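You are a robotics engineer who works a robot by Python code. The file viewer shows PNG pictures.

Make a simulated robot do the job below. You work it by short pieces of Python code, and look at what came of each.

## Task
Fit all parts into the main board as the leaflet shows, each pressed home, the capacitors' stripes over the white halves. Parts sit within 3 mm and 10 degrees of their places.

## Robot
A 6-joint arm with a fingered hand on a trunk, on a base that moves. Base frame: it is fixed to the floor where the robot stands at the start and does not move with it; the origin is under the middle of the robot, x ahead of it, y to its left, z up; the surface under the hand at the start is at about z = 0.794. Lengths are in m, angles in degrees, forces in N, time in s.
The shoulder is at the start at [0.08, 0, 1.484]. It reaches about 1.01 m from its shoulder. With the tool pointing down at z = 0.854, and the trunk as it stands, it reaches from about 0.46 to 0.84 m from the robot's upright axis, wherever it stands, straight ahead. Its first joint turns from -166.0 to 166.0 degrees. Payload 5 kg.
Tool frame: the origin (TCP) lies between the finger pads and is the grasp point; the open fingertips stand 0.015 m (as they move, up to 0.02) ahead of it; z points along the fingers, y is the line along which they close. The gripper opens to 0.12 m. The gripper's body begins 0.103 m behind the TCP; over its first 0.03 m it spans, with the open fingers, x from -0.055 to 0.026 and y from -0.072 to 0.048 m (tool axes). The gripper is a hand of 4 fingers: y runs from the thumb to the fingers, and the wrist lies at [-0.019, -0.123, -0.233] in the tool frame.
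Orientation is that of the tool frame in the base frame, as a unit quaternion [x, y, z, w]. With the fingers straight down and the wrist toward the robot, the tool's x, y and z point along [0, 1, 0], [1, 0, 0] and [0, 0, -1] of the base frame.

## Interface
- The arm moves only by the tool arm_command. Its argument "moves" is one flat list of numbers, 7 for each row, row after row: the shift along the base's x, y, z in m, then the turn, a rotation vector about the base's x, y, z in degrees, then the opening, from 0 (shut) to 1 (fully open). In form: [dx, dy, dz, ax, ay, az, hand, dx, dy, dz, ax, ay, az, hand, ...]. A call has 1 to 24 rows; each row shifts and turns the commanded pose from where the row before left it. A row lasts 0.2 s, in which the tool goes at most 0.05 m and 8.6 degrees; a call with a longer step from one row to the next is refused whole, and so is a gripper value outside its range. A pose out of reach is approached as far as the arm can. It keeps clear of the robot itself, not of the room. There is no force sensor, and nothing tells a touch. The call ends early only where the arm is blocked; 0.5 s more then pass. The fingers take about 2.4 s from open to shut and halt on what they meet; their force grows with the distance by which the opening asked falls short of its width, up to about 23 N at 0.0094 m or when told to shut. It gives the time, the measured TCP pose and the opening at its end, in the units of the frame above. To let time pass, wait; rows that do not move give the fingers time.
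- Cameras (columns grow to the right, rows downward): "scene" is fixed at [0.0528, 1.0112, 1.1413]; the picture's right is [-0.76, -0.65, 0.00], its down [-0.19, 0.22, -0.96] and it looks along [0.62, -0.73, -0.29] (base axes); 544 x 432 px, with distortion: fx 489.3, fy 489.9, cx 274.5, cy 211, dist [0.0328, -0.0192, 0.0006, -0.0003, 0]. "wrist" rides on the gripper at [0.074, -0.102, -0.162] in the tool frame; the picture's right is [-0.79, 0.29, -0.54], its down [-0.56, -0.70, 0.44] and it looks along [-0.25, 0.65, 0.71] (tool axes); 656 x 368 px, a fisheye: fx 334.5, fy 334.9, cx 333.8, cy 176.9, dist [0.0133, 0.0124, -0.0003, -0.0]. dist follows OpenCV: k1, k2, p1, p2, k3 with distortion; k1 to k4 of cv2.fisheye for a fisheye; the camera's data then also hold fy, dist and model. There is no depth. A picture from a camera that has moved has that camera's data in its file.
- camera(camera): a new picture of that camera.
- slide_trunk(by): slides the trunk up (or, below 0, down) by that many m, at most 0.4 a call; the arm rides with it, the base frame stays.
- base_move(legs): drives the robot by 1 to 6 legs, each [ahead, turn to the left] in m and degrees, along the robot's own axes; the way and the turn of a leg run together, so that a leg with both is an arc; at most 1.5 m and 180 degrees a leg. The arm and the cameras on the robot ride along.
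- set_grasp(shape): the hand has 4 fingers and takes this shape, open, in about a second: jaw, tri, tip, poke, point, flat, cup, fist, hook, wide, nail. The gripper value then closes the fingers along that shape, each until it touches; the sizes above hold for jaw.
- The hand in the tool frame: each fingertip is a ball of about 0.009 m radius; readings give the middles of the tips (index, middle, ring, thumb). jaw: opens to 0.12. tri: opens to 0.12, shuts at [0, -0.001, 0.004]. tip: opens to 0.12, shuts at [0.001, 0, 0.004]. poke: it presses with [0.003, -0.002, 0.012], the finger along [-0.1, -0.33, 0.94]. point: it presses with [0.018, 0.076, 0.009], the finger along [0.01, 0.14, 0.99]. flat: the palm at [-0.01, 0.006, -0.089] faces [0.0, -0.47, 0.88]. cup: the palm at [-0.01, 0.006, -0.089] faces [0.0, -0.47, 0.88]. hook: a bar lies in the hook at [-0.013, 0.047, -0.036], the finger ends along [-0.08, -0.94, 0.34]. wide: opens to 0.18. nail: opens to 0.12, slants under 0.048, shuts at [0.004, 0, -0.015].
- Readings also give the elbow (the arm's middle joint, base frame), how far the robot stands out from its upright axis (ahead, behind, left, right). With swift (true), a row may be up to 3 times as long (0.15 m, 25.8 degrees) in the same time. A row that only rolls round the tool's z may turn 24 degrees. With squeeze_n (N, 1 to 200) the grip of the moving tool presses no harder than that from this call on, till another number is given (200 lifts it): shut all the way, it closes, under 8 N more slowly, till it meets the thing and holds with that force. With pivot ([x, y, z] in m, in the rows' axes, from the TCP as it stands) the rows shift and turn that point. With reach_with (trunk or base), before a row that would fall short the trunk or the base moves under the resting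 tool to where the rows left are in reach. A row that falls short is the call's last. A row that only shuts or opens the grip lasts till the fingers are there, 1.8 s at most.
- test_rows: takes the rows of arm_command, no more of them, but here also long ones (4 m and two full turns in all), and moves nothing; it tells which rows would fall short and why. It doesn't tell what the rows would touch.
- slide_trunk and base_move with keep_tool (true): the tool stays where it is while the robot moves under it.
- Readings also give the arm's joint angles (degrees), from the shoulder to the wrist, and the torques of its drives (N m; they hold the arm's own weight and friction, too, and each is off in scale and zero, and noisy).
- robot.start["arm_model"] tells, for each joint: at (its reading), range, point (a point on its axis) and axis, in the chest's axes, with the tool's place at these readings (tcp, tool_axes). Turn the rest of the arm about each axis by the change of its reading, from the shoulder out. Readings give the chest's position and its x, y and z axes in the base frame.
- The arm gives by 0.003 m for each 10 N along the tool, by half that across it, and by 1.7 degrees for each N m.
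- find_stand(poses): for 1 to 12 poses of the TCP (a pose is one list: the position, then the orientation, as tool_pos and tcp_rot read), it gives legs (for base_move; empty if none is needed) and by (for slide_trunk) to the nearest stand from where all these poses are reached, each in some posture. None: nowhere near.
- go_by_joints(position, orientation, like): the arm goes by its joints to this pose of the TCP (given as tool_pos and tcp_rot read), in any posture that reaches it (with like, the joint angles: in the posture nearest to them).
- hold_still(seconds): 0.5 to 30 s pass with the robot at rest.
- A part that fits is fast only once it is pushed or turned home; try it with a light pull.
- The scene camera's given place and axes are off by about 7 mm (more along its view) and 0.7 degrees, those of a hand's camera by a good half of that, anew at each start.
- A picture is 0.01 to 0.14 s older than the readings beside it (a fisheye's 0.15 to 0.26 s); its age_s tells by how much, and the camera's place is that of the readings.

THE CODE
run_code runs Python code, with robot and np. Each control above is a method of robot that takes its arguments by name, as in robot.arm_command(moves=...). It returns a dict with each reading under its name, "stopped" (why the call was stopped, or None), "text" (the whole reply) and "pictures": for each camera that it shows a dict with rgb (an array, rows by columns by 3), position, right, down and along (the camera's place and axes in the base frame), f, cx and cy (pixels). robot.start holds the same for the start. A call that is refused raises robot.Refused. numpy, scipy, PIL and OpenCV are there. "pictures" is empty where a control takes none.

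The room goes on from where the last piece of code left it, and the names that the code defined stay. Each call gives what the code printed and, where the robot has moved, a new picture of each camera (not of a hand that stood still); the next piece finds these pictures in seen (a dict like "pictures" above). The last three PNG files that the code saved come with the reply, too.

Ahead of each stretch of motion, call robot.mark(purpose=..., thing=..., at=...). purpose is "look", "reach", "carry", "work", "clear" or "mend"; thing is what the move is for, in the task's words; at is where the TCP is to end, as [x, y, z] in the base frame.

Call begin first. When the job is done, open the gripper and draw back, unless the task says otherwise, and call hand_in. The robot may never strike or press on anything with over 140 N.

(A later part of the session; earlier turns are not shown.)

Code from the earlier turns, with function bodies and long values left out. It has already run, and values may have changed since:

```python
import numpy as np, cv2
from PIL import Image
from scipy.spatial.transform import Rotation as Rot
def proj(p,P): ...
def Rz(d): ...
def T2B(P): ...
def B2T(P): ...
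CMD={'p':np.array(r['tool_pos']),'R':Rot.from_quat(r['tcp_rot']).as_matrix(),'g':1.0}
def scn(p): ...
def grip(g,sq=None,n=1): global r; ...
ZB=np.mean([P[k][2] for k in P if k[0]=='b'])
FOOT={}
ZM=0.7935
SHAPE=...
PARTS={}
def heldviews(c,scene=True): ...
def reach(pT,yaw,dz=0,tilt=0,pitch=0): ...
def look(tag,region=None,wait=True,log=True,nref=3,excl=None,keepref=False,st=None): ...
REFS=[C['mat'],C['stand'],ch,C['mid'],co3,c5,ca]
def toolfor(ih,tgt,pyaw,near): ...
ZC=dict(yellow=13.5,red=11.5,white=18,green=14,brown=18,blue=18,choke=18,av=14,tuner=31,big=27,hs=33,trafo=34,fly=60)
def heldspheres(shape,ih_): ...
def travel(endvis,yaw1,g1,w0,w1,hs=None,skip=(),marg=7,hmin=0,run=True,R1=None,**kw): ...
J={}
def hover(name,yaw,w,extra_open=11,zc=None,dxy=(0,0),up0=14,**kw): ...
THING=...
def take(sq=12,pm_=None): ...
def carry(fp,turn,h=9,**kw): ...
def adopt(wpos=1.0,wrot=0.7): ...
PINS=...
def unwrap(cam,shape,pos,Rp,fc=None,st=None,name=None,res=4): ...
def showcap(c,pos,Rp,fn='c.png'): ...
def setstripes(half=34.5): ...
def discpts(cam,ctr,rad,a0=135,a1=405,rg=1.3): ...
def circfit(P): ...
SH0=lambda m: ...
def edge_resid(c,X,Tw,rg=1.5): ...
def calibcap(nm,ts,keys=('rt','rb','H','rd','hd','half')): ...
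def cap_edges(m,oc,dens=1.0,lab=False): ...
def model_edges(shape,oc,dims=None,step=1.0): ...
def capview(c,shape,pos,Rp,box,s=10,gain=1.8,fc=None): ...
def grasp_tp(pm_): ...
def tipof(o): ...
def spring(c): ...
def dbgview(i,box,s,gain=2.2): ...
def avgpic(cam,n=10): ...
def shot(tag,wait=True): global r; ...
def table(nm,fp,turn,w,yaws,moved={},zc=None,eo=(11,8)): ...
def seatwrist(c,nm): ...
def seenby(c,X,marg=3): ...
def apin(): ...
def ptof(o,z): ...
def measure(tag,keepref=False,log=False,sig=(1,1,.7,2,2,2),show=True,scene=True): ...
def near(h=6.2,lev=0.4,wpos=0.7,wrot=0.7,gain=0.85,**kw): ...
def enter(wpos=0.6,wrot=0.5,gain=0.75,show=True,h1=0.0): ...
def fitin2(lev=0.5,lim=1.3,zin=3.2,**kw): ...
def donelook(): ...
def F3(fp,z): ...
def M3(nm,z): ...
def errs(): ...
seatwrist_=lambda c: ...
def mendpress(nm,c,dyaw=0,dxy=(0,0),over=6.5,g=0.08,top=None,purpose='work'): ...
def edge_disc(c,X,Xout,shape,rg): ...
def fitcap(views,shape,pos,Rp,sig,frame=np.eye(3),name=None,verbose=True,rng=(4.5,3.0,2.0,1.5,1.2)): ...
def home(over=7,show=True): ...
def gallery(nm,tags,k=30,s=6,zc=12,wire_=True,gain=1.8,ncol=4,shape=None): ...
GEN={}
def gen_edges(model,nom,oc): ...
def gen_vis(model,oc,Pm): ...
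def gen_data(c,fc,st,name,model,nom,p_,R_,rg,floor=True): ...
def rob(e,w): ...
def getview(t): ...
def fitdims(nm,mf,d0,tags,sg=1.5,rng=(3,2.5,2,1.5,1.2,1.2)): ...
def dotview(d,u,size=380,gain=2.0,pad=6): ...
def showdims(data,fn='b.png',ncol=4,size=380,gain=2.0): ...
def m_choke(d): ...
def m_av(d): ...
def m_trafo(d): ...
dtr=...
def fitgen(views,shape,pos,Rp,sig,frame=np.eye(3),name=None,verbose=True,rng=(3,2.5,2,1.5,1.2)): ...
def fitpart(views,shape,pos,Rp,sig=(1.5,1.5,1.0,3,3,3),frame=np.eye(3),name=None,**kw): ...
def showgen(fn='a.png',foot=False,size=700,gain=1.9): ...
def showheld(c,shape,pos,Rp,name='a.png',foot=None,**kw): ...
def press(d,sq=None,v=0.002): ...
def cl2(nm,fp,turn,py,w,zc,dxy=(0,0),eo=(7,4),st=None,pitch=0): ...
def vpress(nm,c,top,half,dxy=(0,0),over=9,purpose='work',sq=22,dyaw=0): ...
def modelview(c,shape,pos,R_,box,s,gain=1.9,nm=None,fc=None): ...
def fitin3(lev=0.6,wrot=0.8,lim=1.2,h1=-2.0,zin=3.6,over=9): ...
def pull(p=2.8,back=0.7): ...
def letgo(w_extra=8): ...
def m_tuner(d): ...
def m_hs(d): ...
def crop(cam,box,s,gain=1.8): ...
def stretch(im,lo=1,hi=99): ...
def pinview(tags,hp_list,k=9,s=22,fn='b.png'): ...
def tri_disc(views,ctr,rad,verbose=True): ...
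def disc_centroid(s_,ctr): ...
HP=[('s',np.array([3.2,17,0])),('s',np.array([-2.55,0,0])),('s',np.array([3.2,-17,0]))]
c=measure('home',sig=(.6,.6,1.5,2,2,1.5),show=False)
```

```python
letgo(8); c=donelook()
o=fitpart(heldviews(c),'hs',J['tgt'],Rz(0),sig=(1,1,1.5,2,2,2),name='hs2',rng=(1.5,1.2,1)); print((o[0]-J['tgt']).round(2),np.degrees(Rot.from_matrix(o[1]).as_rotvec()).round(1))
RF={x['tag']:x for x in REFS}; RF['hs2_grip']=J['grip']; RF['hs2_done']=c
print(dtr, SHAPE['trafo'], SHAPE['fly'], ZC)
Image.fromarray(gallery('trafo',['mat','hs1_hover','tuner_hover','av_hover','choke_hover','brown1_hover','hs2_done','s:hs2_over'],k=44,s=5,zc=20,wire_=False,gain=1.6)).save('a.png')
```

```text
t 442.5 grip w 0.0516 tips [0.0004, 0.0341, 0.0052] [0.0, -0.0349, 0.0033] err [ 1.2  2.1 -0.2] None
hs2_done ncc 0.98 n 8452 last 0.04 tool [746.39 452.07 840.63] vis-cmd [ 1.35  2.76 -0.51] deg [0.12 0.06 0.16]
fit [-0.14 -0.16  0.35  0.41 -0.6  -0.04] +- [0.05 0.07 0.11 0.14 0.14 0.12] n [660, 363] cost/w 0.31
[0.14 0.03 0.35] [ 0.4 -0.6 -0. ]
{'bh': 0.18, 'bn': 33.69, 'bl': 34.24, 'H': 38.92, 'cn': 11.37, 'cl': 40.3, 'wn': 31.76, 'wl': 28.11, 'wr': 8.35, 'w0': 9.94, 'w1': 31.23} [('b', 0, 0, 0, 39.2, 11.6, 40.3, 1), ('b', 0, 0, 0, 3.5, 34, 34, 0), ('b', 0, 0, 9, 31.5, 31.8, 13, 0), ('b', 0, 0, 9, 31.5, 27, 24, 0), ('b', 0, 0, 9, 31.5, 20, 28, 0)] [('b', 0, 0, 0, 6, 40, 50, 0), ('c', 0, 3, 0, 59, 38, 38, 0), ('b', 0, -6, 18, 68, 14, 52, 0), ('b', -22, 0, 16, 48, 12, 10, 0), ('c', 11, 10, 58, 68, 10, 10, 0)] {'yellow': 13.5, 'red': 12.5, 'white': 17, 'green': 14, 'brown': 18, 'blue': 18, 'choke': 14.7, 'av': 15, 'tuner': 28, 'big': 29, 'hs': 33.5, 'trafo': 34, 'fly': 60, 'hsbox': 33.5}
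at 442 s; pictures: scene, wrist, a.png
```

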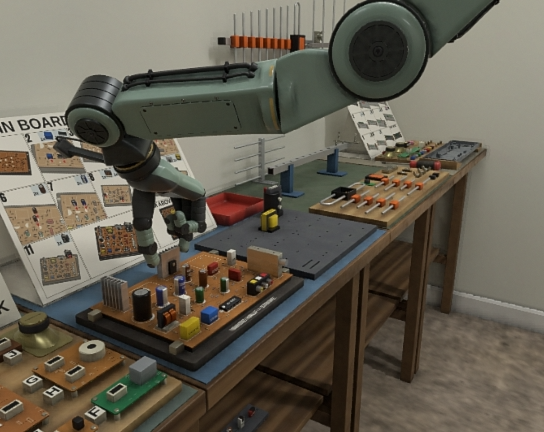

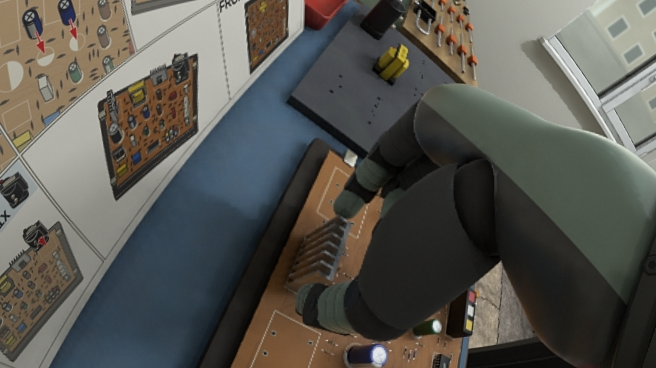

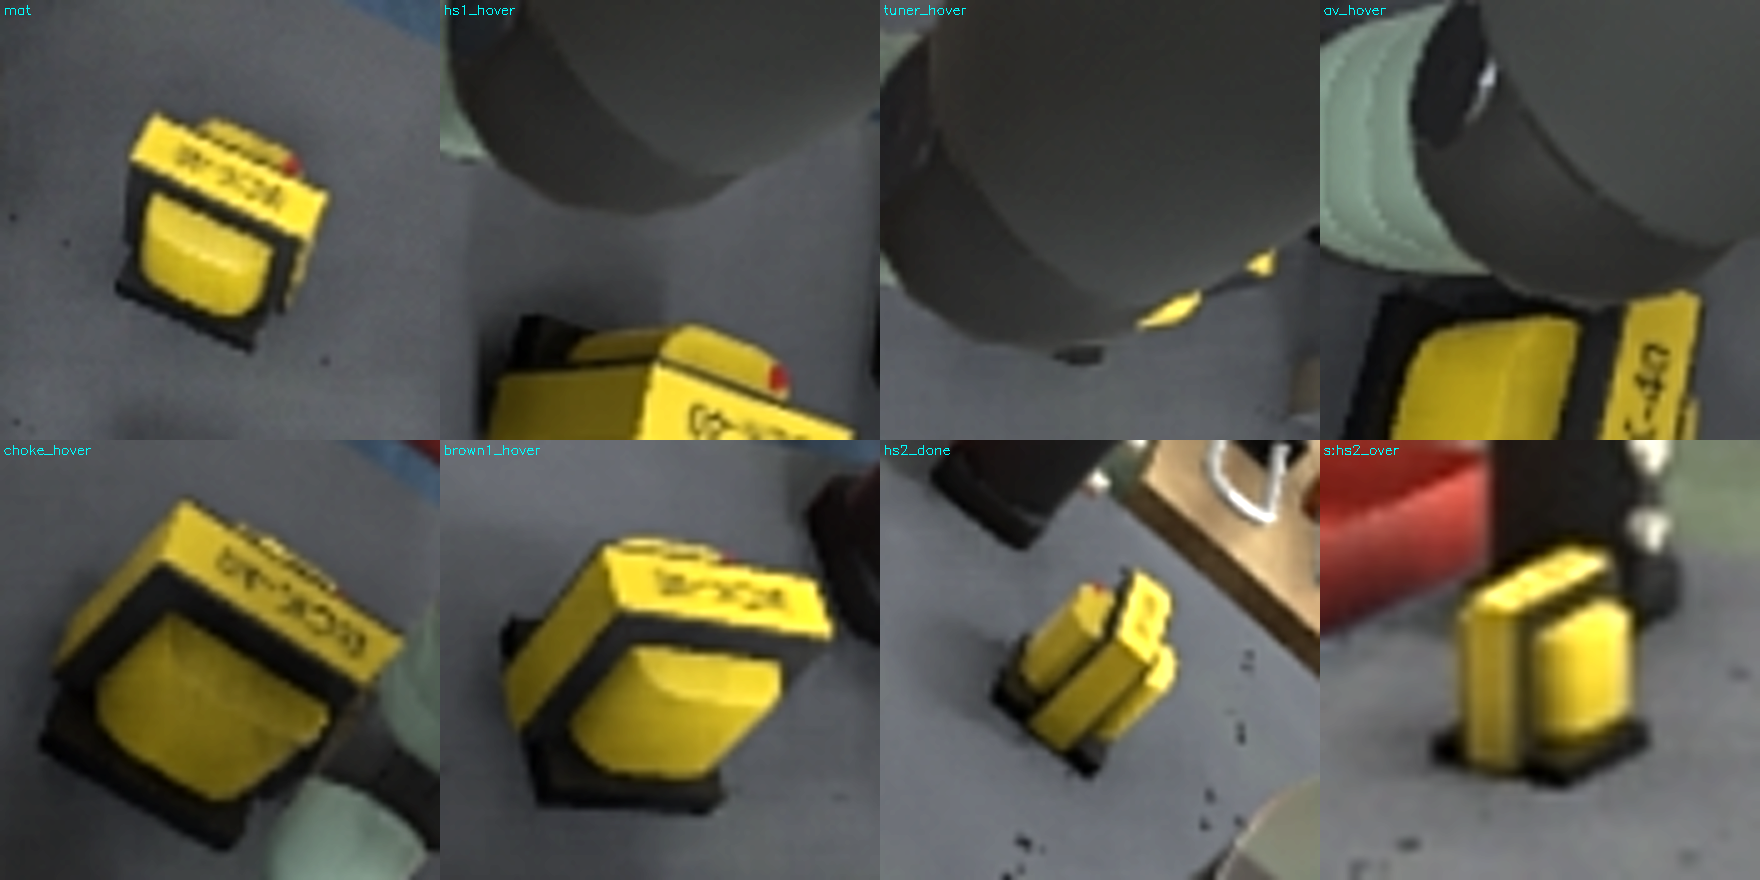

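```python
d0=dict(dtr); d0.update(bh=3.0)
tags=['mat','choke_hover','brown1_hover','brown2_hover','green1_hover','blue2_hover','av_hover','hs1_hover','hs2_over','s:hs2_over']
off,dd,data=fitdims('trafo',m_trafo,d0,tags,sg=0.8,rng=(1.8,1.5,1.2,1.2)); showdims(data,'a.png',ncol=5,size=370,gain=2.2)
```

```text
trafo [ 0.26 -0.26] {'bh': 0.15, 'bn': 34.24, 'bl': 34.84, 'H': 38.36, 'cn': 11.48, 'cl': 40.52, 'wn': 31.98, 'wl': 28.0, 'wr': 8.42, 'w0': 9.43, 'w1': 30.76} cost/w 0.31
at 442 s; pictures: a.png
```

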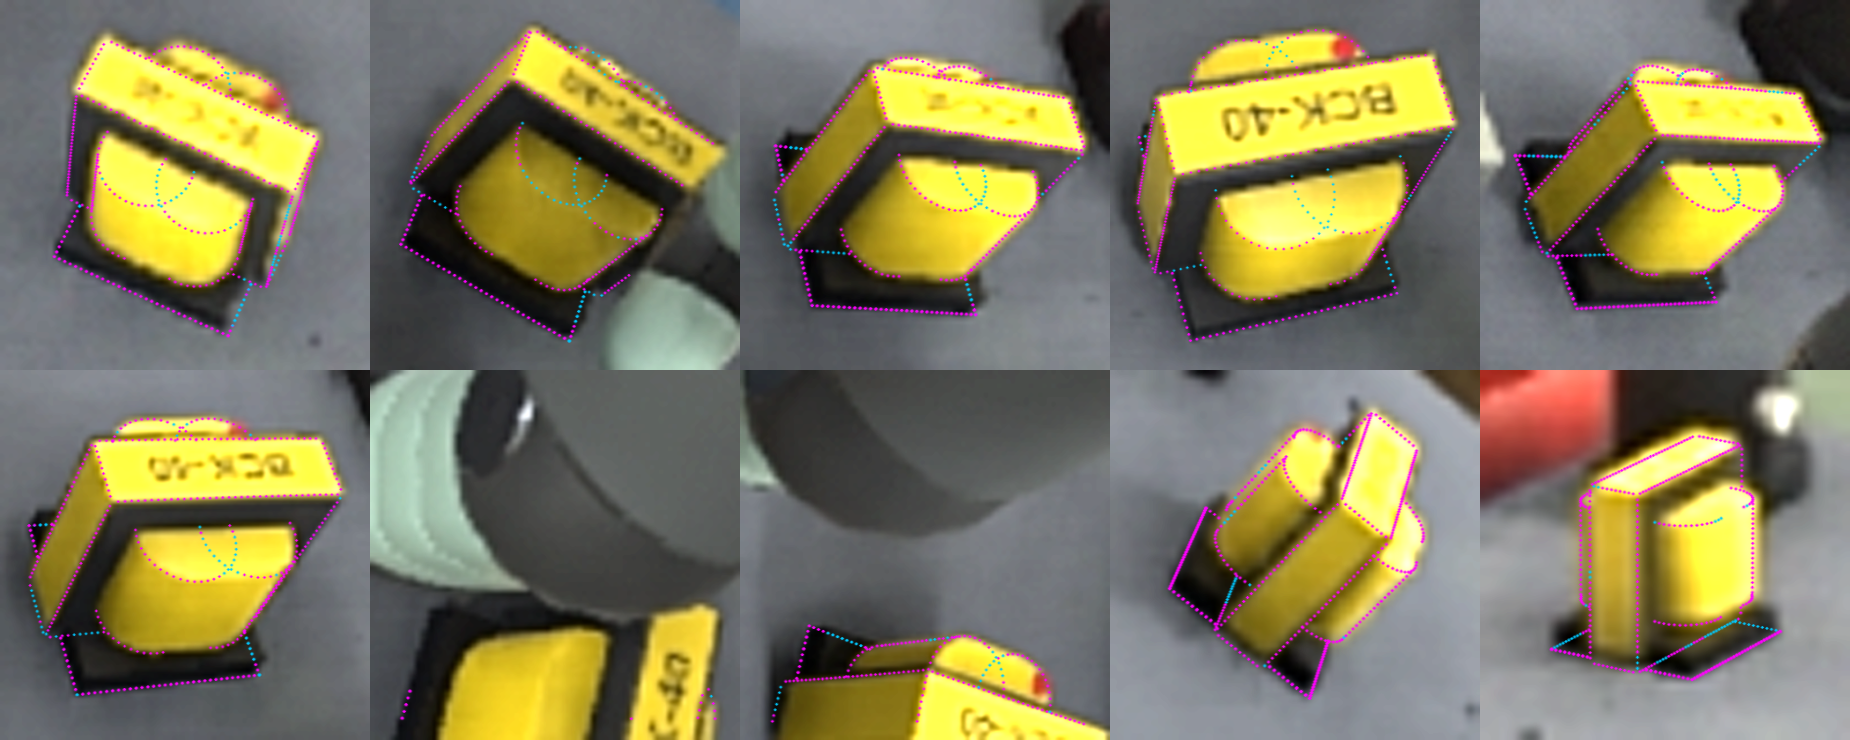

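```python
def m_trafo(d):
    r_=d['wr']; zc=(d['w1']+d['w0'])/2; h=d['w1']-d['w0']
    return [('b',(0,0,d['bh']/2),(d['bn'],d['bl'],d['bh']),1),('b',(0,0,(d['H']+d['c0'])/2),(d['cn'],d['cl'],d['H']-d['c0']),1),
      ('b',(0,0,zc),(d['wn'],d['wl']-2*r_,h+0.35),0),('b',(0,0,zc),(d['wn']-2*r_,d['wl'],h+0.35),0)]+[('c',(a*(d['wn']/2-r_),b*(d['wl']/2-r_),zc),(2*r_,2*r_,h),1) for a in(-1,1) for b in(-1,1)]
for bh in (4.2,5.2):
    d0=dict(dd); d0.update(bh=bh,c0=2.5,H=38.9,w1=31.2,w0=9.9)
    off2,dd2,data=fitdims('trafo',m_trafo,d0,tags,sg=0.4,rng=(1.3,1.2,1.0,1.0))
showdims(data,'a.png',ncol=5,size=370,gain=2.6)
for py,w,zc in ((-3,31.9,25),(-91,40.4,31),(89,40.4,31),(-3,11.5,35)): cl2('trafo','trafo',0,py,w,zc)
```

```text
trafo [ 0.16 -0.1 ] {'bh': 4.98, 'bn': 33.94, 'bl': 34.25, 'H': 38.53, 'cn': 11.49, 'cl': 40.43, 'wn': 31.99, 'wl': 27.96, 'wr': 8.37, 'w0': 9.62, 'w1': 30.92, 'c0': 2.77} cost/w 0.27
trafo [ 0.14 -0.08] {'bh': 5.1, 'bn': 33.92, 'bl': 34.22, 'H': 38.54, 'cn': 11.5, 'cl': 40.41, 'wn': 31.98, 'wl': 27.96, 'wr': 8.37, 'w0': 9.65, 'w1': 30.96, 'c0': 2.79} cost/w 0.27
trafo trafo -3>-3 w 31.9 zc 25 (27.3, 'fly') (8.9, 'blue1') [ 74. -59. -25.] [ 80. -61.  24.]
trafo trafo -91>-91 w 40.4 zc 31 (22.1, 'fly') (-2.2, 'hs2') [ 57. -84.  86.] [ 30. -94. 121.]
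trafo trafo 89>89 w 40.4 zc 31 (26.1, 'fly') (-3.1, 'hs2') None [ 47. -82. -91.]
trafo trafo -3>-3 w 11.5 zc 35 (32.5, 'fly') (20.6, 'blue1') [ 76. -61. -24.] [ 82. -62.  23.]
at 442 s; pictures: a.png
```

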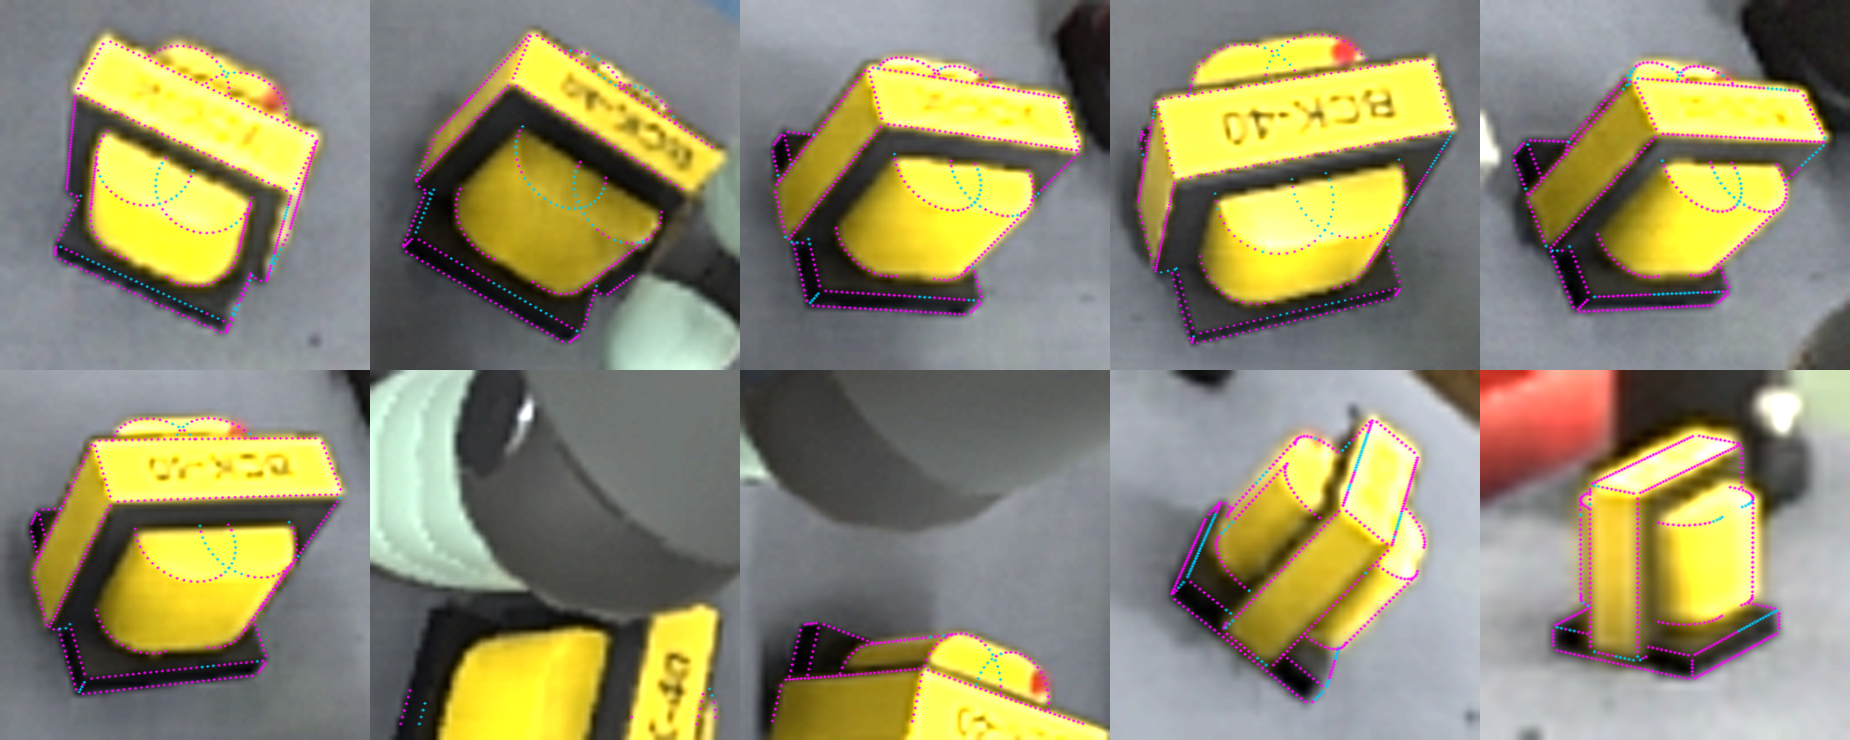

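```python
GEN['trafo']=m_trafo(dd2); ZC['trafo']=25; PARTS['trafo']['p'][:2]+=off2
print(THING['trafo'],THING['fly'],PINS['trafo'],FOOT['trafo'],PINS['fly'],FOOT['fly'])
c=hover('trafo',-2,31.9,extra_open=11,zc=25,up0=18); showgen('a.png'); print(errs())
for i in (0,3): print((c['tp']+c['tR']@(np.array(c['tips'][i])*1000)-J['pm']).round(1))
```

```text
transformer flyback transformer [(13, 7), (13, -7), (-13, 12), (-13, -12)] [736.72446213 513.91459699  35.663935    41.62873948] [(12, 9), (12, -9), (-12, 15), (-12, -15)] [734.60843748 385.8561377   39.57738013  49.46027878]
h 871 rows 15 ends [1.6, 15.8]
ik ok True lo [ -19.   14.    0.   46.  -37. -101.  -25.] hi [ 26.  38.   0.  90.  15. -64. 110.]
t 445.9 T [0.7411 0.1578 0.8511] err mm [ 3.   1.  -0.8] deg [ 0.11 -0.5   0.61] w 0.044 tau [0.29, 18.86, -3.22, 13.05, 0.78, 1.52, 0.24]
trafo_hover ncc 0.87 n 31489 last 0.01 tool [740.95 157.23 850.29] vis-cmd [ 2.84  0.42 -1.65] deg [ 0.27 -0.3   0.51]
fit [-0.09  0.01  0.21  0.12  0.16  0.26] +- [0.09 0.07 0.16 0.15 0.13 0.17] n [296, 402] cost/w 0.21
part [741.07 158.66 793.71] map [741.21 158.62 793.5 ]
(array([ 2.8,  1.2, -1. ]), array([ 0.04, -0.41,  0.61]), [26.2, 19.2, 0.0, 79.2, 15.6, -64.3, -25.7], [0.707, 0.2721, 0.8509])
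[31.1 -2.3 51.2]
[-32.3  -1.   52.4]
at 446 s; pictures: scene, wrist, a.png
```

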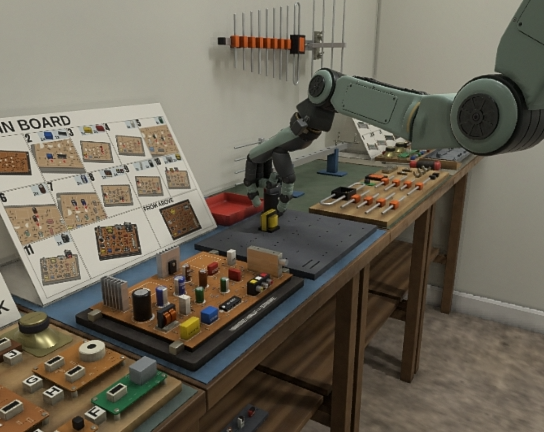

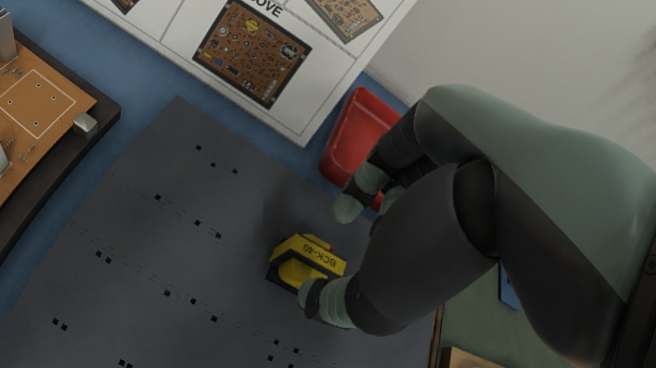

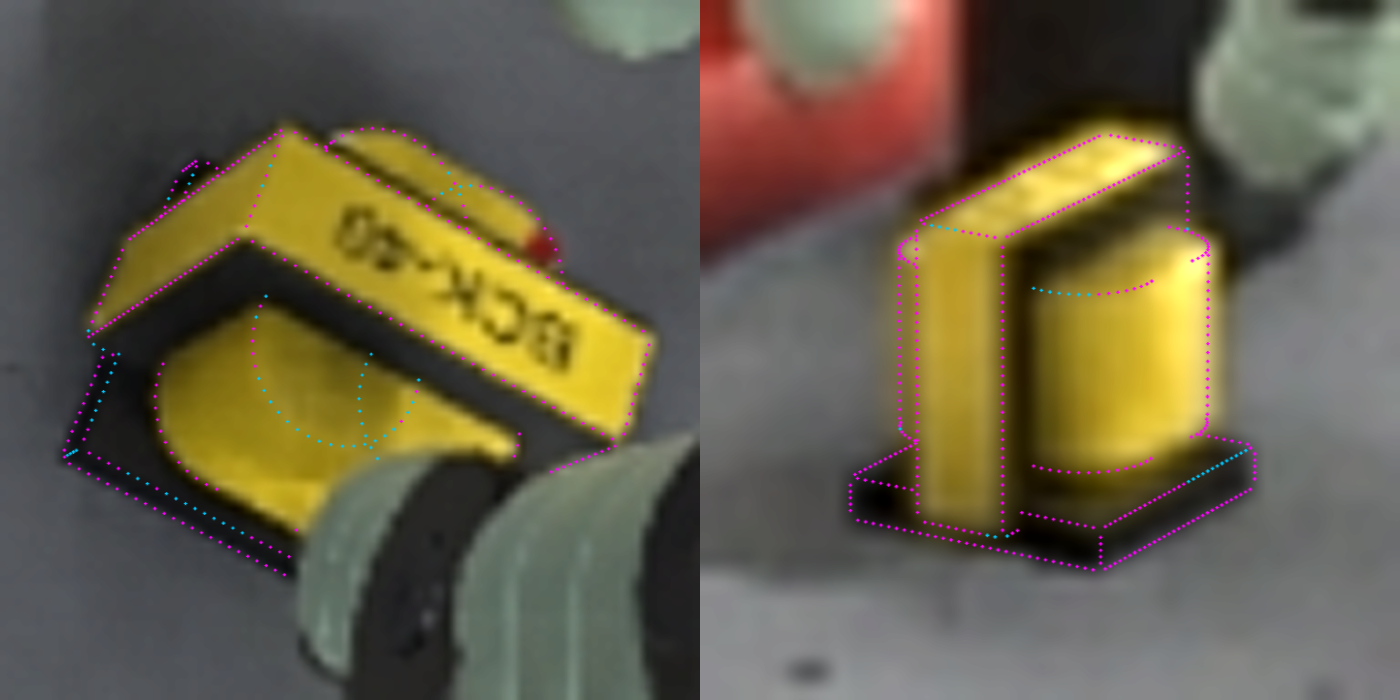

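```python
J['dxy']=np.array([0,1.1]); c=take(20)
for i in (0,3): print((c['tp']+c['tR']@(np.array(c['tips'][i])*1000)-J['pm']).round(1))
showgen('a.png')
```

```text
corr [  0.4   1.3 -27.3]
t 449.1 grip w 0.0269 tips [0.0015, 0.0216, 0.0046] [0.0005, -0.0227, 0.0032] err [ 3.2  0.9 -0.4] None
trafo_grip ncc 0.98 n 36805 last 0.05 tool [741.42 158.95 823.63] vis-cmd [ 2.96  0.86 -1.02] deg [ 0.22 -0.31  0.49]
fit [0.15 0.33 0.09 0.5  0.68 0.83] +- [0.12 0.08 0.18 0.22 0.19 0.22] n [223, 359] cost/w 0.22
in hand [ 0.06 -0.53 30.03]
[21.9  1.3 25.6]
[-22.4   1.4  26.8]
at 449 s; pictures: scene, wrist, a.png
```

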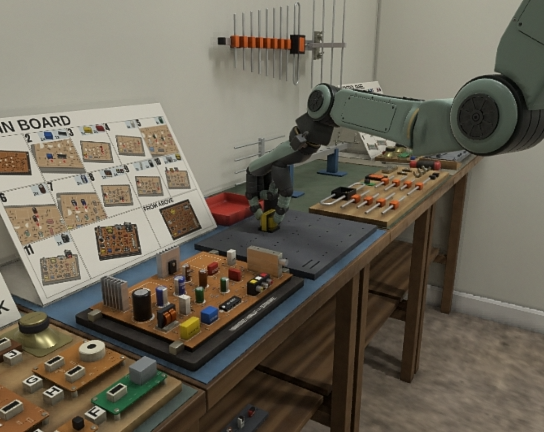

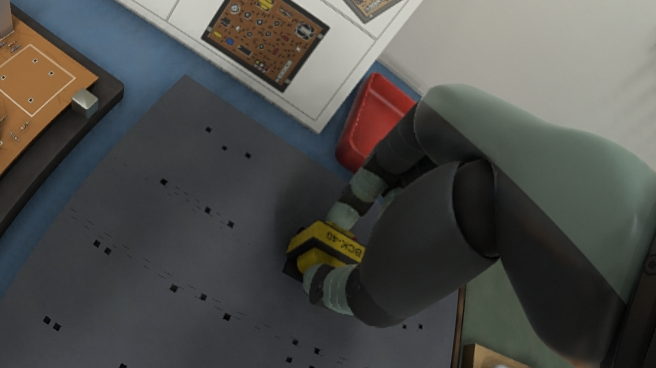

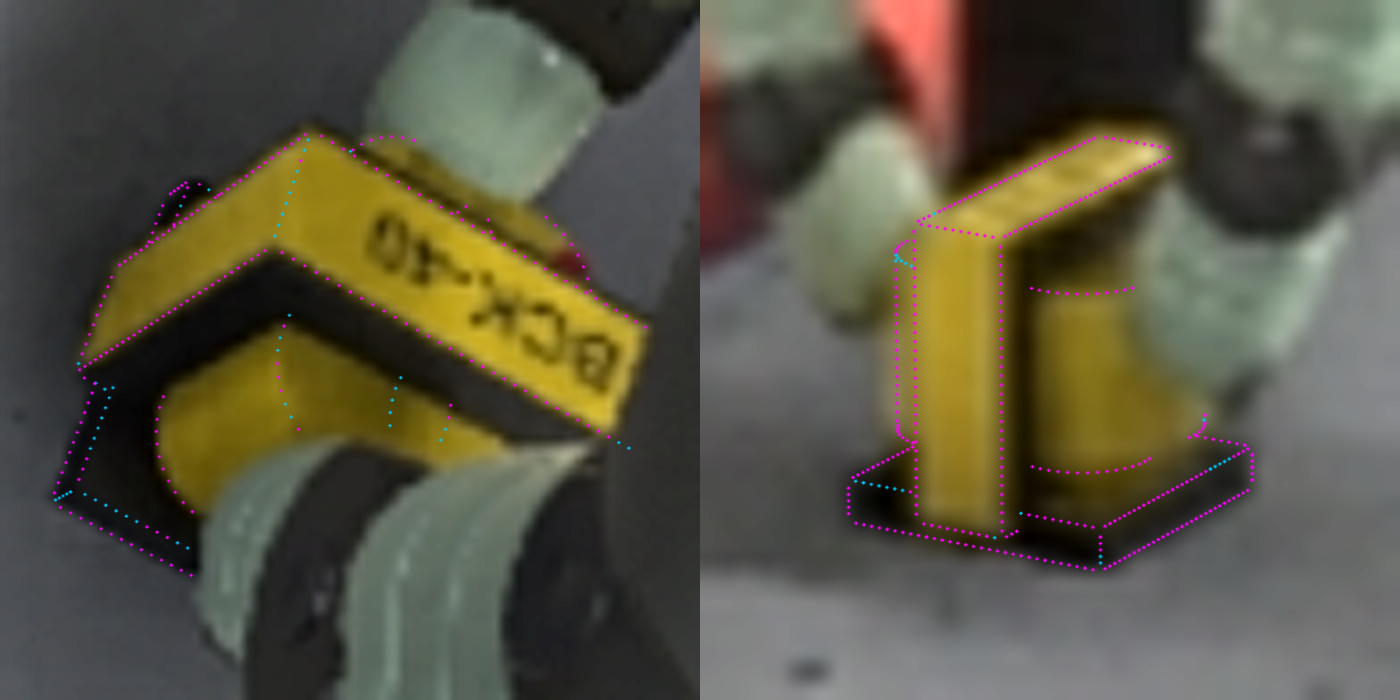

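```python
pm_tr=J['pm'].copy(); c=carry('trafo',0,9.5,marg=9); print(errs())
s_=scn(c['scene']); u=proj(s_,T2B(pm_tr/1000))[0].round().astype(int); box=(u[0]-20,u[1]-12,u[0]+20,u[1]+12); s=24
im=stretch(cv2.resize(s_['rgb'][box[1]:box[3],box[0]:box[2]].astype(np.float32),None,fx=s,fy=s,interpolation=cv2.INTER_CUBIC))
for a,b in PINS['trafo']:
    q=(proj(s_,T2B((pm_tr+[a,b,0])/1000))[0]-box[:2]+.5)*s; cv2.circle(im,tuple(int(x) for x in q),3,(255,0,0),-1)
Image.fromarray(im).save('b.png')
```

```text
h 895 rows 17 ends [28.6, 15.1]
ik ok True lo [-16.  13.   0.  75. -13. -72. -27.] hi [ 26.  19.   0.  96.  16. -60.  22.]
t 453.1 T [0.7349 0.515  0.8448] err mm [1.1 2.2 0.6] deg [ 0.31 -0.19  0.38] w 0.0262 tau [0.79, 18.61, -2.74, 13.54, -0.04, 1.61, 0.16]
trafo_over ncc 0.87 n 9338 last 0.05 tool [736.47 514.34 843.93] vis-cmd [ 2.68  1.61 -0.25] deg [ 0.53 -0.02  0.29]
fit [0.58 0.06 0.46 0.49 0.57 1.02] +- [0.08 0.12 0.18 0.19 0.21 0.22] n [244, 252] cost/w 0.25
pred [-0.77  0.79 10.51] fit [-0.85  1.58 10.07] rot [ 1.4  1.4 -0.7] top [0.13 0.61] tips [0.0015, 0.0216, 0.0046] [0.0015, -0.0227, 0.0024] tau [1.56, 17.71, -2.49, 13.27, -0.18, 1.59, 0.12]
(array([1.3, 2.3, 0.4]), array([ 0.48, -0.05,  0.3 ]), [-15.7, 14.7, 0.0, 84.7, -12.5, -64.4, 21.2], [0.6454, 0.6238, 0.8446])
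at 454 s; pictures: scene, wrist, a.png, b.png
```

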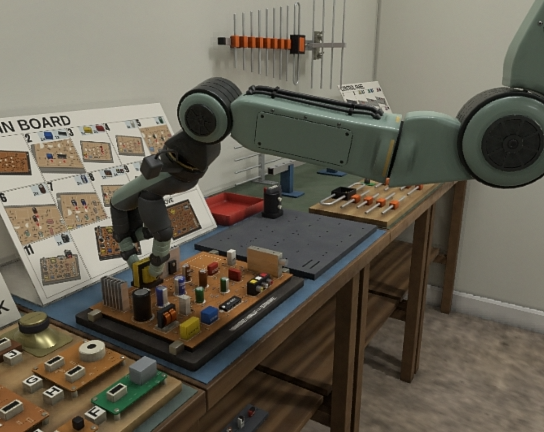

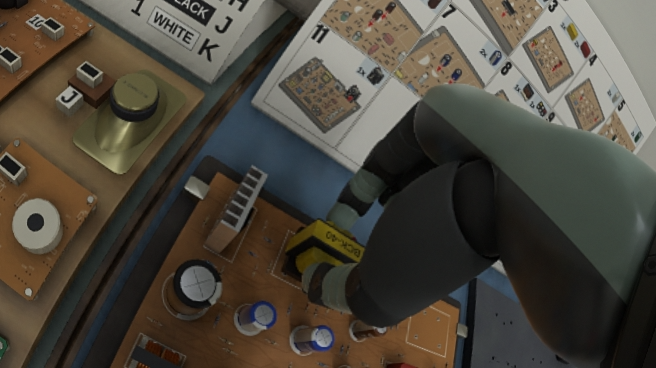

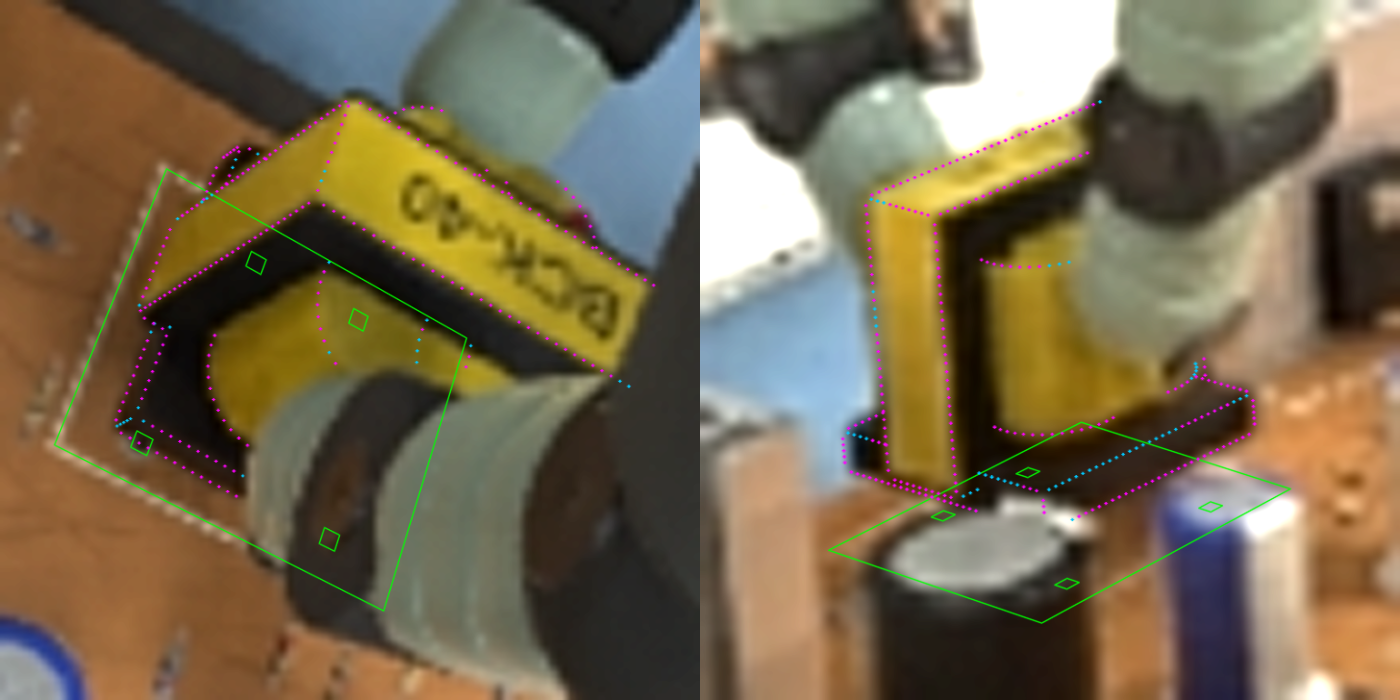

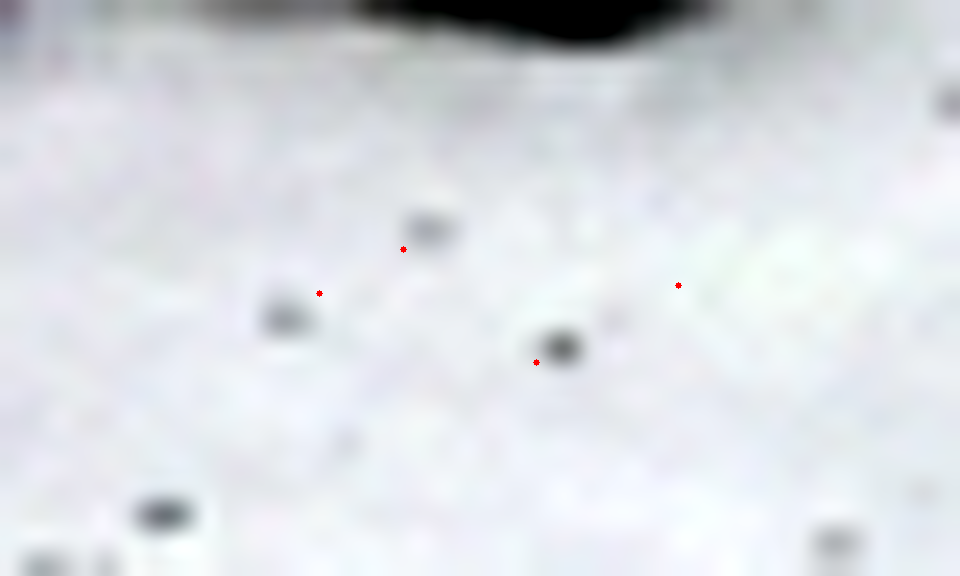

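```python
RF.update({x['tag']:x for x in REFS})
def ortho(c,ctr,half,z,s=8,gain=1.6):
    g=np.arange(-half,half,1/s); Nn,Ll=np.meshgrid(-g,-g,indexing='ij'); X=np.stack([ctr[0]+Nn,ctr[1]+Ll,np.full_like(Nn,z)],-1).reshape(-1,3)
    uv=proj(c,T2B(X/1000)).reshape(*Nn.shape,2).astype(np.float32); return np.clip(cv2.remap(c['rgb'].astype(np.float32),uv[...,0],uv[...,1],cv2.INTER_CUBIC)*gain,0,255).astype(np.uint8)
a=[ortho(RF[t],FOOT['trafo'],28,ZB*1000) for t in('blue1_over','hs1_over')]+[ortho(RF['trafo_hover'],FOOT['fly'],28,ZB*1000)]
c_=RF['trafo_hover']; b=[cv2.resize(crop(c_,(185,0,315,115),4,1.4),(448,448)),cv2.resize(crop(RF['trafo_over'],(345,0,475,115),4,1.4),(448,448)),cv2.resize(crop(RF['hs2_done'],(90,55,200,200),4,1.4),(448,448))]
Image.fromarray(np.vstack([np.hstack(a),np.hstack(b)])).save('a.png')
for j in robot.start['arm_model']['joints'] if 'joints' in robot.start['arm_model'] else [robot.start['arm_model']]: print(j)
for y in (178,-182,150,-150): print(y,reach((J['tgt']+[0,0,30])/1000,y))
```

```text
{'at': [25.75, 21.91, 0.0, 109.29, 15.26, -96.78, -19.22], 'range': [[-164.0, 164.0], [-66.0, 124.0], [0.0, 0.0], [2.0, 147.0], [-164.0, 164.0], [-115.0, 115.0], [-172.0, 172.0]], 'point': [[0.0799, 0.0001, 0.1051], [0.0799, 0.0001, 0.0001], [0.1209, -0.0197, -0.1132], [0.2491, -0.0815, -0.3632], [0.3458, -0.1281, -0.3207], [0.5024, -0.2037, -0.1684], [0.5445, -0.2037, -0.2243]], 'axis': [[0.0001, -0.0001, -1.0], [-0.4344, -0.9007, 0.0], [0.0, 0.0, 0.0], [-0.4344, -0.9007, 0.0], [0.6777, -0.3268, 0.6588], [-0.2629, -0.9443, -0.198], [0.602, -0.0002, -0.7985]], 'slides': [False, False, False, False, False, False, False], 'tcp': [0.6253, -0.1843, -0.4014], 'tool_axes': [[0.0001, 1.0, -0.0002], [1.0, -0.0001, 0.0002], [0.0002, -0.0002, -1.0]]}
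178 None
-182 None
150 None
-150 None
at 454 s; pictures: a.png
```

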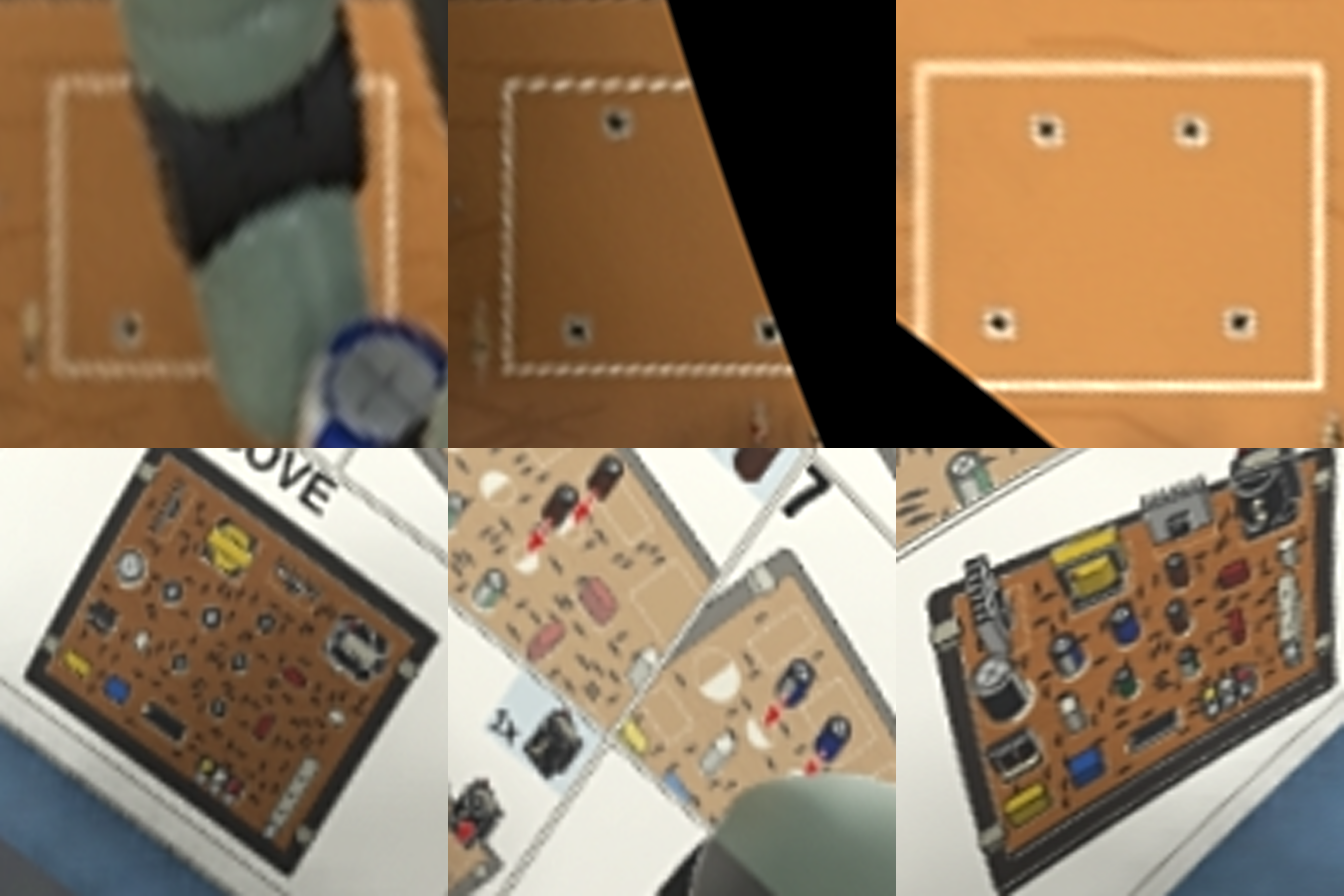

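```python
ctr=np.array([700,190]); half=130; s=4
im=ortho(RF['trafo_hover'],ctr,half,ZM*1000,s,2.2); im=np.ascontiguousarray(im)
for n_ in range(580,830,20): cv2.putText(im,str(n_),(2,int((ctr[0]+half-n_)*s)+4),0,0.4,(255,255,0))
for l_ in range(80,320,20): cv2.putText(im,str(l_),(int((ctr[1]+half-l_)*s)-12,12),0,0.4,(255,255,0))
Image.fromarray(im).save('a.png')
for n_,l_ in ((700,250),(700,270),(680,270),(715,240),(715,275),(665,240)):
    print(n_,l_,[None if q is None else q[[3,5,6]].round(0) for q in (reach(np.array([n_,l_,z])/1000,y) for y in (88,-92) for z in (828,))])
```

```text
700 250 [array([  45.,  -96., -111.]), array([ 70., -94.,  92.])]
700 270 [array([  48.,  -96., -108.]), array([ 69., -96.,  93.])]
680 270 [array([  55.,  -99., -107.]), array([ 74., -97.,  93.])]
715 240 [array([  36.,  -92., -114.]), array([ 66., -93.,  92.])]
715 275 [array([  43.,  -93., -109.]), array([ 65., -95.,  95.])]
665 240 [array([  56., -101., -110.]), array([ 78., -96.,  89.])]
at 454 s; pictures: a.png
```

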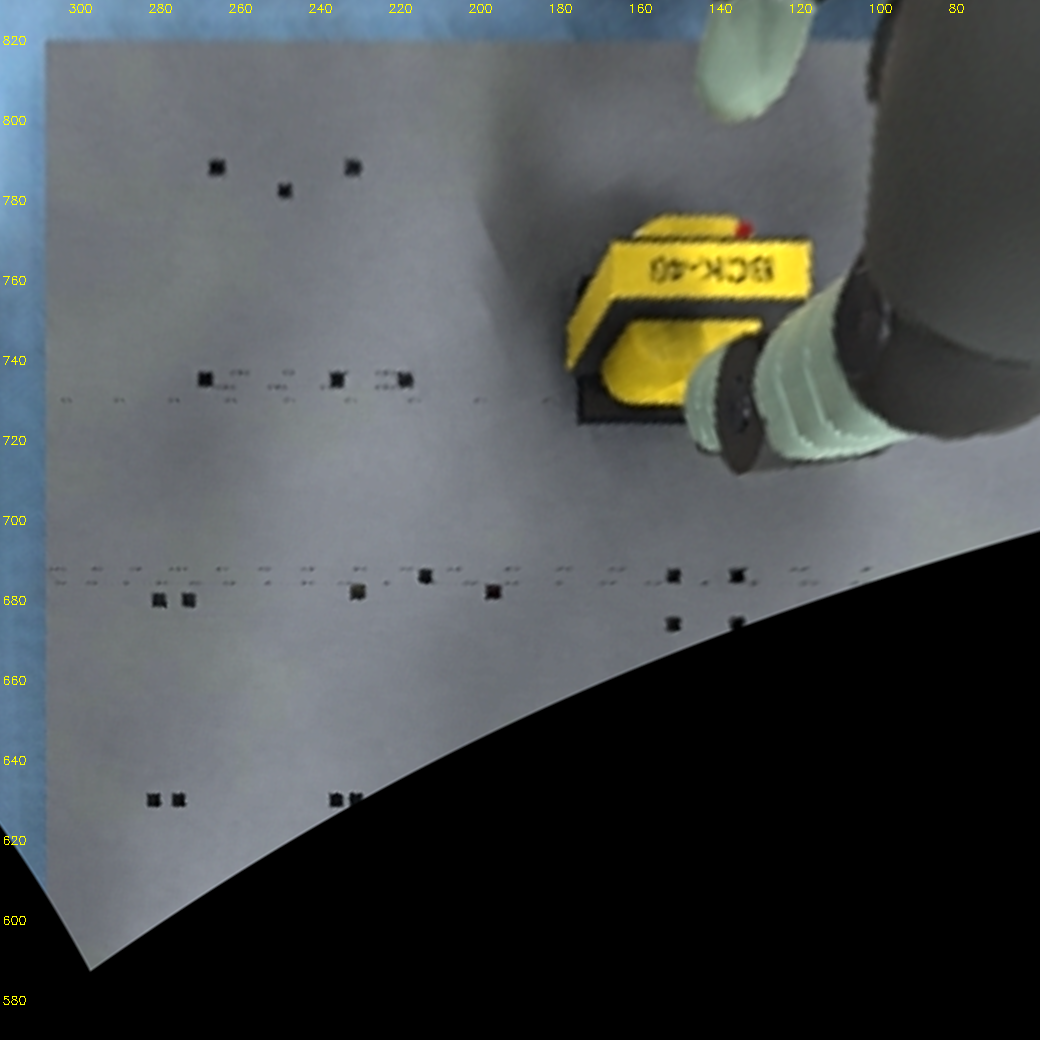

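```python
adopt(0.8,0.8); park=np.array([708,262,ZM*1000+4.6]); J.update(tgt=park,turn=90)
tp,ty=toolfor(J['ih'],park,90,88); print(tp,ty)
robot.mark(purpose='mend',thing=THING['trafo'],at=[float(x) for x in T2B(tp/1000)])
travel(tp+[0,0,4],ty,0,J['w'],J['w'],hs=heldspheres('trafo',J['ih']),v0=6,v1=6,marg=9)
c=measure('park',show=False); showgen('a.png'); print(errs())
```

```text
[708.70571125 262.59395369 828.49009209] 88.47814276113536
h 893 rows 18 ends [15.1, 48.9]
ik ok True lo [ -16.   13.    0.   46.  -13. -103. -110.] hi [ 22.  37.   0.  94.  38. -64.  21.]
t 457.9 T [0.7055 0.2603 0.8347] err mm [1.1 0.4 0.7] deg [0.01 0.11 0.54] w 0.0264 tau [1.81, 24.49, -2.58, 10.74, 1.55, -0.46, 0.28]
trafo_park ncc 0.97 n 31862 last 0.05 tool [707.93 262.35 833.36] vis-cmd [ 3.6   2.39 -0.67] deg [0.   0.07 0.24]
fit [-0.06 -0.4  -0.33 -0.1   0.01 -1.03] +- [0.07 0.1  0.15 0.19 0.21 0.21] n [228, 254] cost/w 0.24
pred [-0.81 -0.25  4.87] fit [-0.75 -0.62  5.2 ] rot [-1.3  0.8  1.3] top [-0.21  0.25] tips [0.0021, 0.0216, 0.0043] [0.0015, -0.0227, 0.0024] tau [0.88, 23.39, -2.44, 10.52, 1.54, -0.38, 0.23]
(array([1.3, 0.2, 0.8]), array([0.01, 0.11, 0.42]), [22.2, 37.9, 0.0, 45.4, 34.7, -96.3, -109.8], [0.6562, 0.3675, 0.8348])
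at 458 s; pictures: scene, wrist, a.png
```

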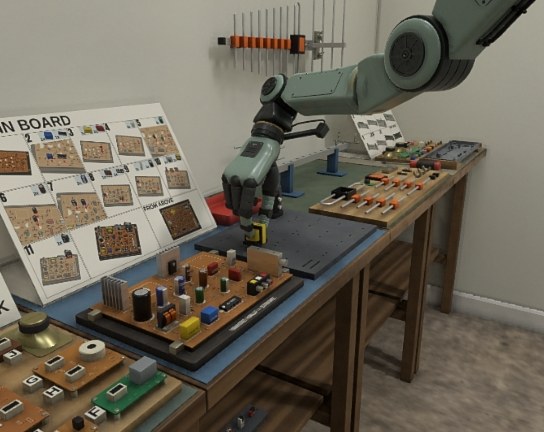

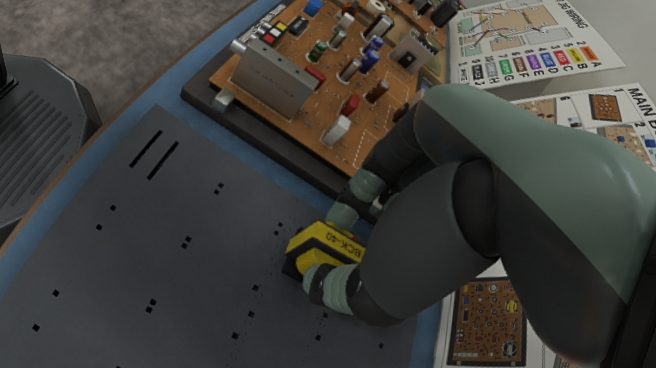

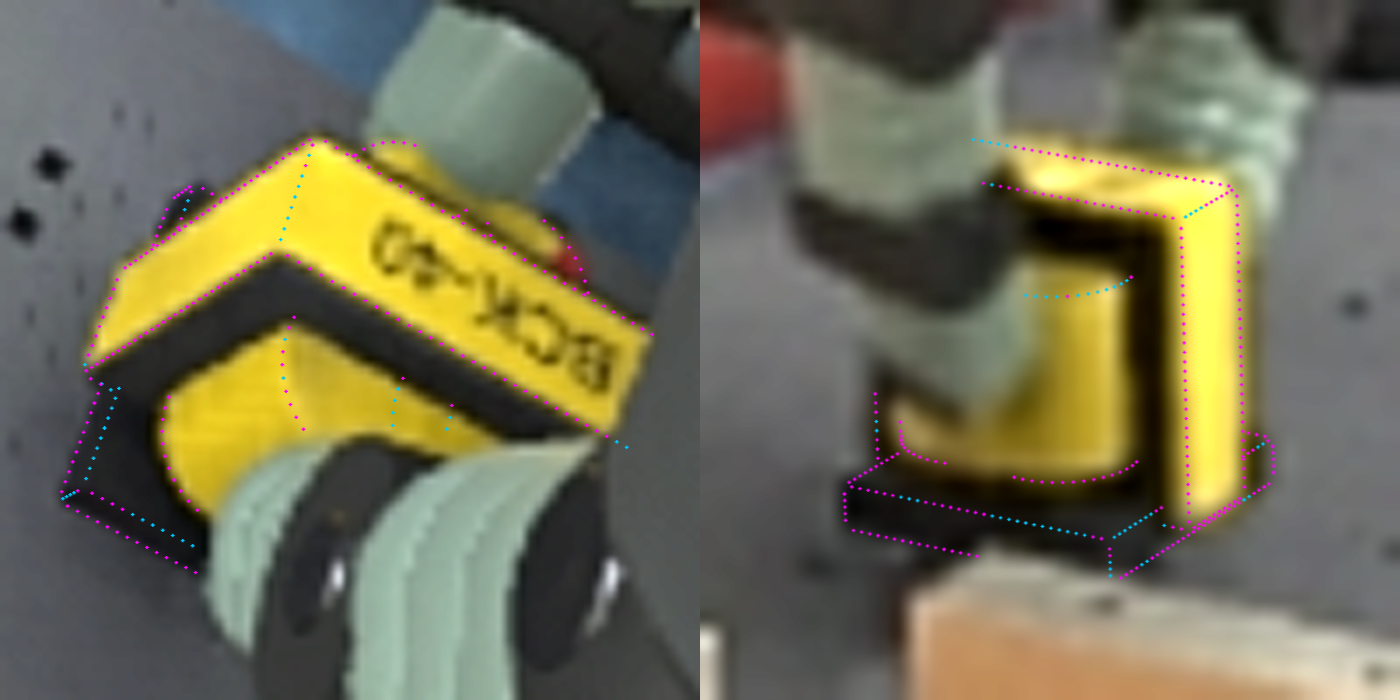

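```python
adopt(0.7,0.7); J['free']=c['tp'][2]-B2T(c['cmd'][0])[2]*1000
press([0.3,0.3,-6.4],v=0.003); c=measure('parked',sig=(.8,.8,1.5,2,2,2),show=False); print('spring',spring(c))
if spring(c)>0.5:
    grip(44/120); c=look('trafo_free',wait=False,log=False)
    o=fitpart(heldviews(c),'trafo',J['fit'][0],J['fit'][1],sig=(1,1,1,2,2,2),name='trafo'); print((o[0]-[708,262,ZM*1000]).round(2),np.degrees(Rot.from_matrix(o[1]@Rz(-90)).as_rotvec()).round(1))
showgen('a.png')
```

```text
trafo_parked ncc 0.98 n 32387 last 0.03 tool [707.89 262.68 829.3 ] vis-cmd [3.26 2.42 1.67] deg [ 0.04 -0.03  0.26]
fit [-0.06 -0.24 -0.27 -0.97 -0.62 -0.5 ] +- [0.06 0.1  0.14 0.18 0.21 0.2 ] n [233, 251] cost/w 0.23
pred [-0.75 -0.16  1.04] fit [-0.47 -0.07  1.31] rot [-0.3  0.   1.5] top [-0.44  0.15] tips [0.0019, 0.0216, 0.005] [0.0015, -0.0227, 0.0024] tau [0.26, 21.99, -2.48, 9.19, 1.0, -0.05, 0.17]
spring 2.3407443109596215
t 461.5 grip w 0.0446 tips [-0.0003, 0.0309, 0.005] [-0.0007, -0.033, 0.004] err [ 1.8  0.3 -0.4] None
trafo_free ncc 0.97 n 33142 last 0.04 tool [707.81 262.7  826.41] vis-cmd [ 3.18  2.44 -1.23] deg [-0.    0.06  0.24]
fit [ 0.09 -0.05  0.04 -0.09  0.24 -0.42] +- [0.06 0.08 0.13 0.17 0.2  0.18] n [303, 245] cost/w 0.29
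[-0.47 -0.14  5.95] [-0.4  0.3  1.1]
at 462 s; pictures: scene, wrist, a.png
```

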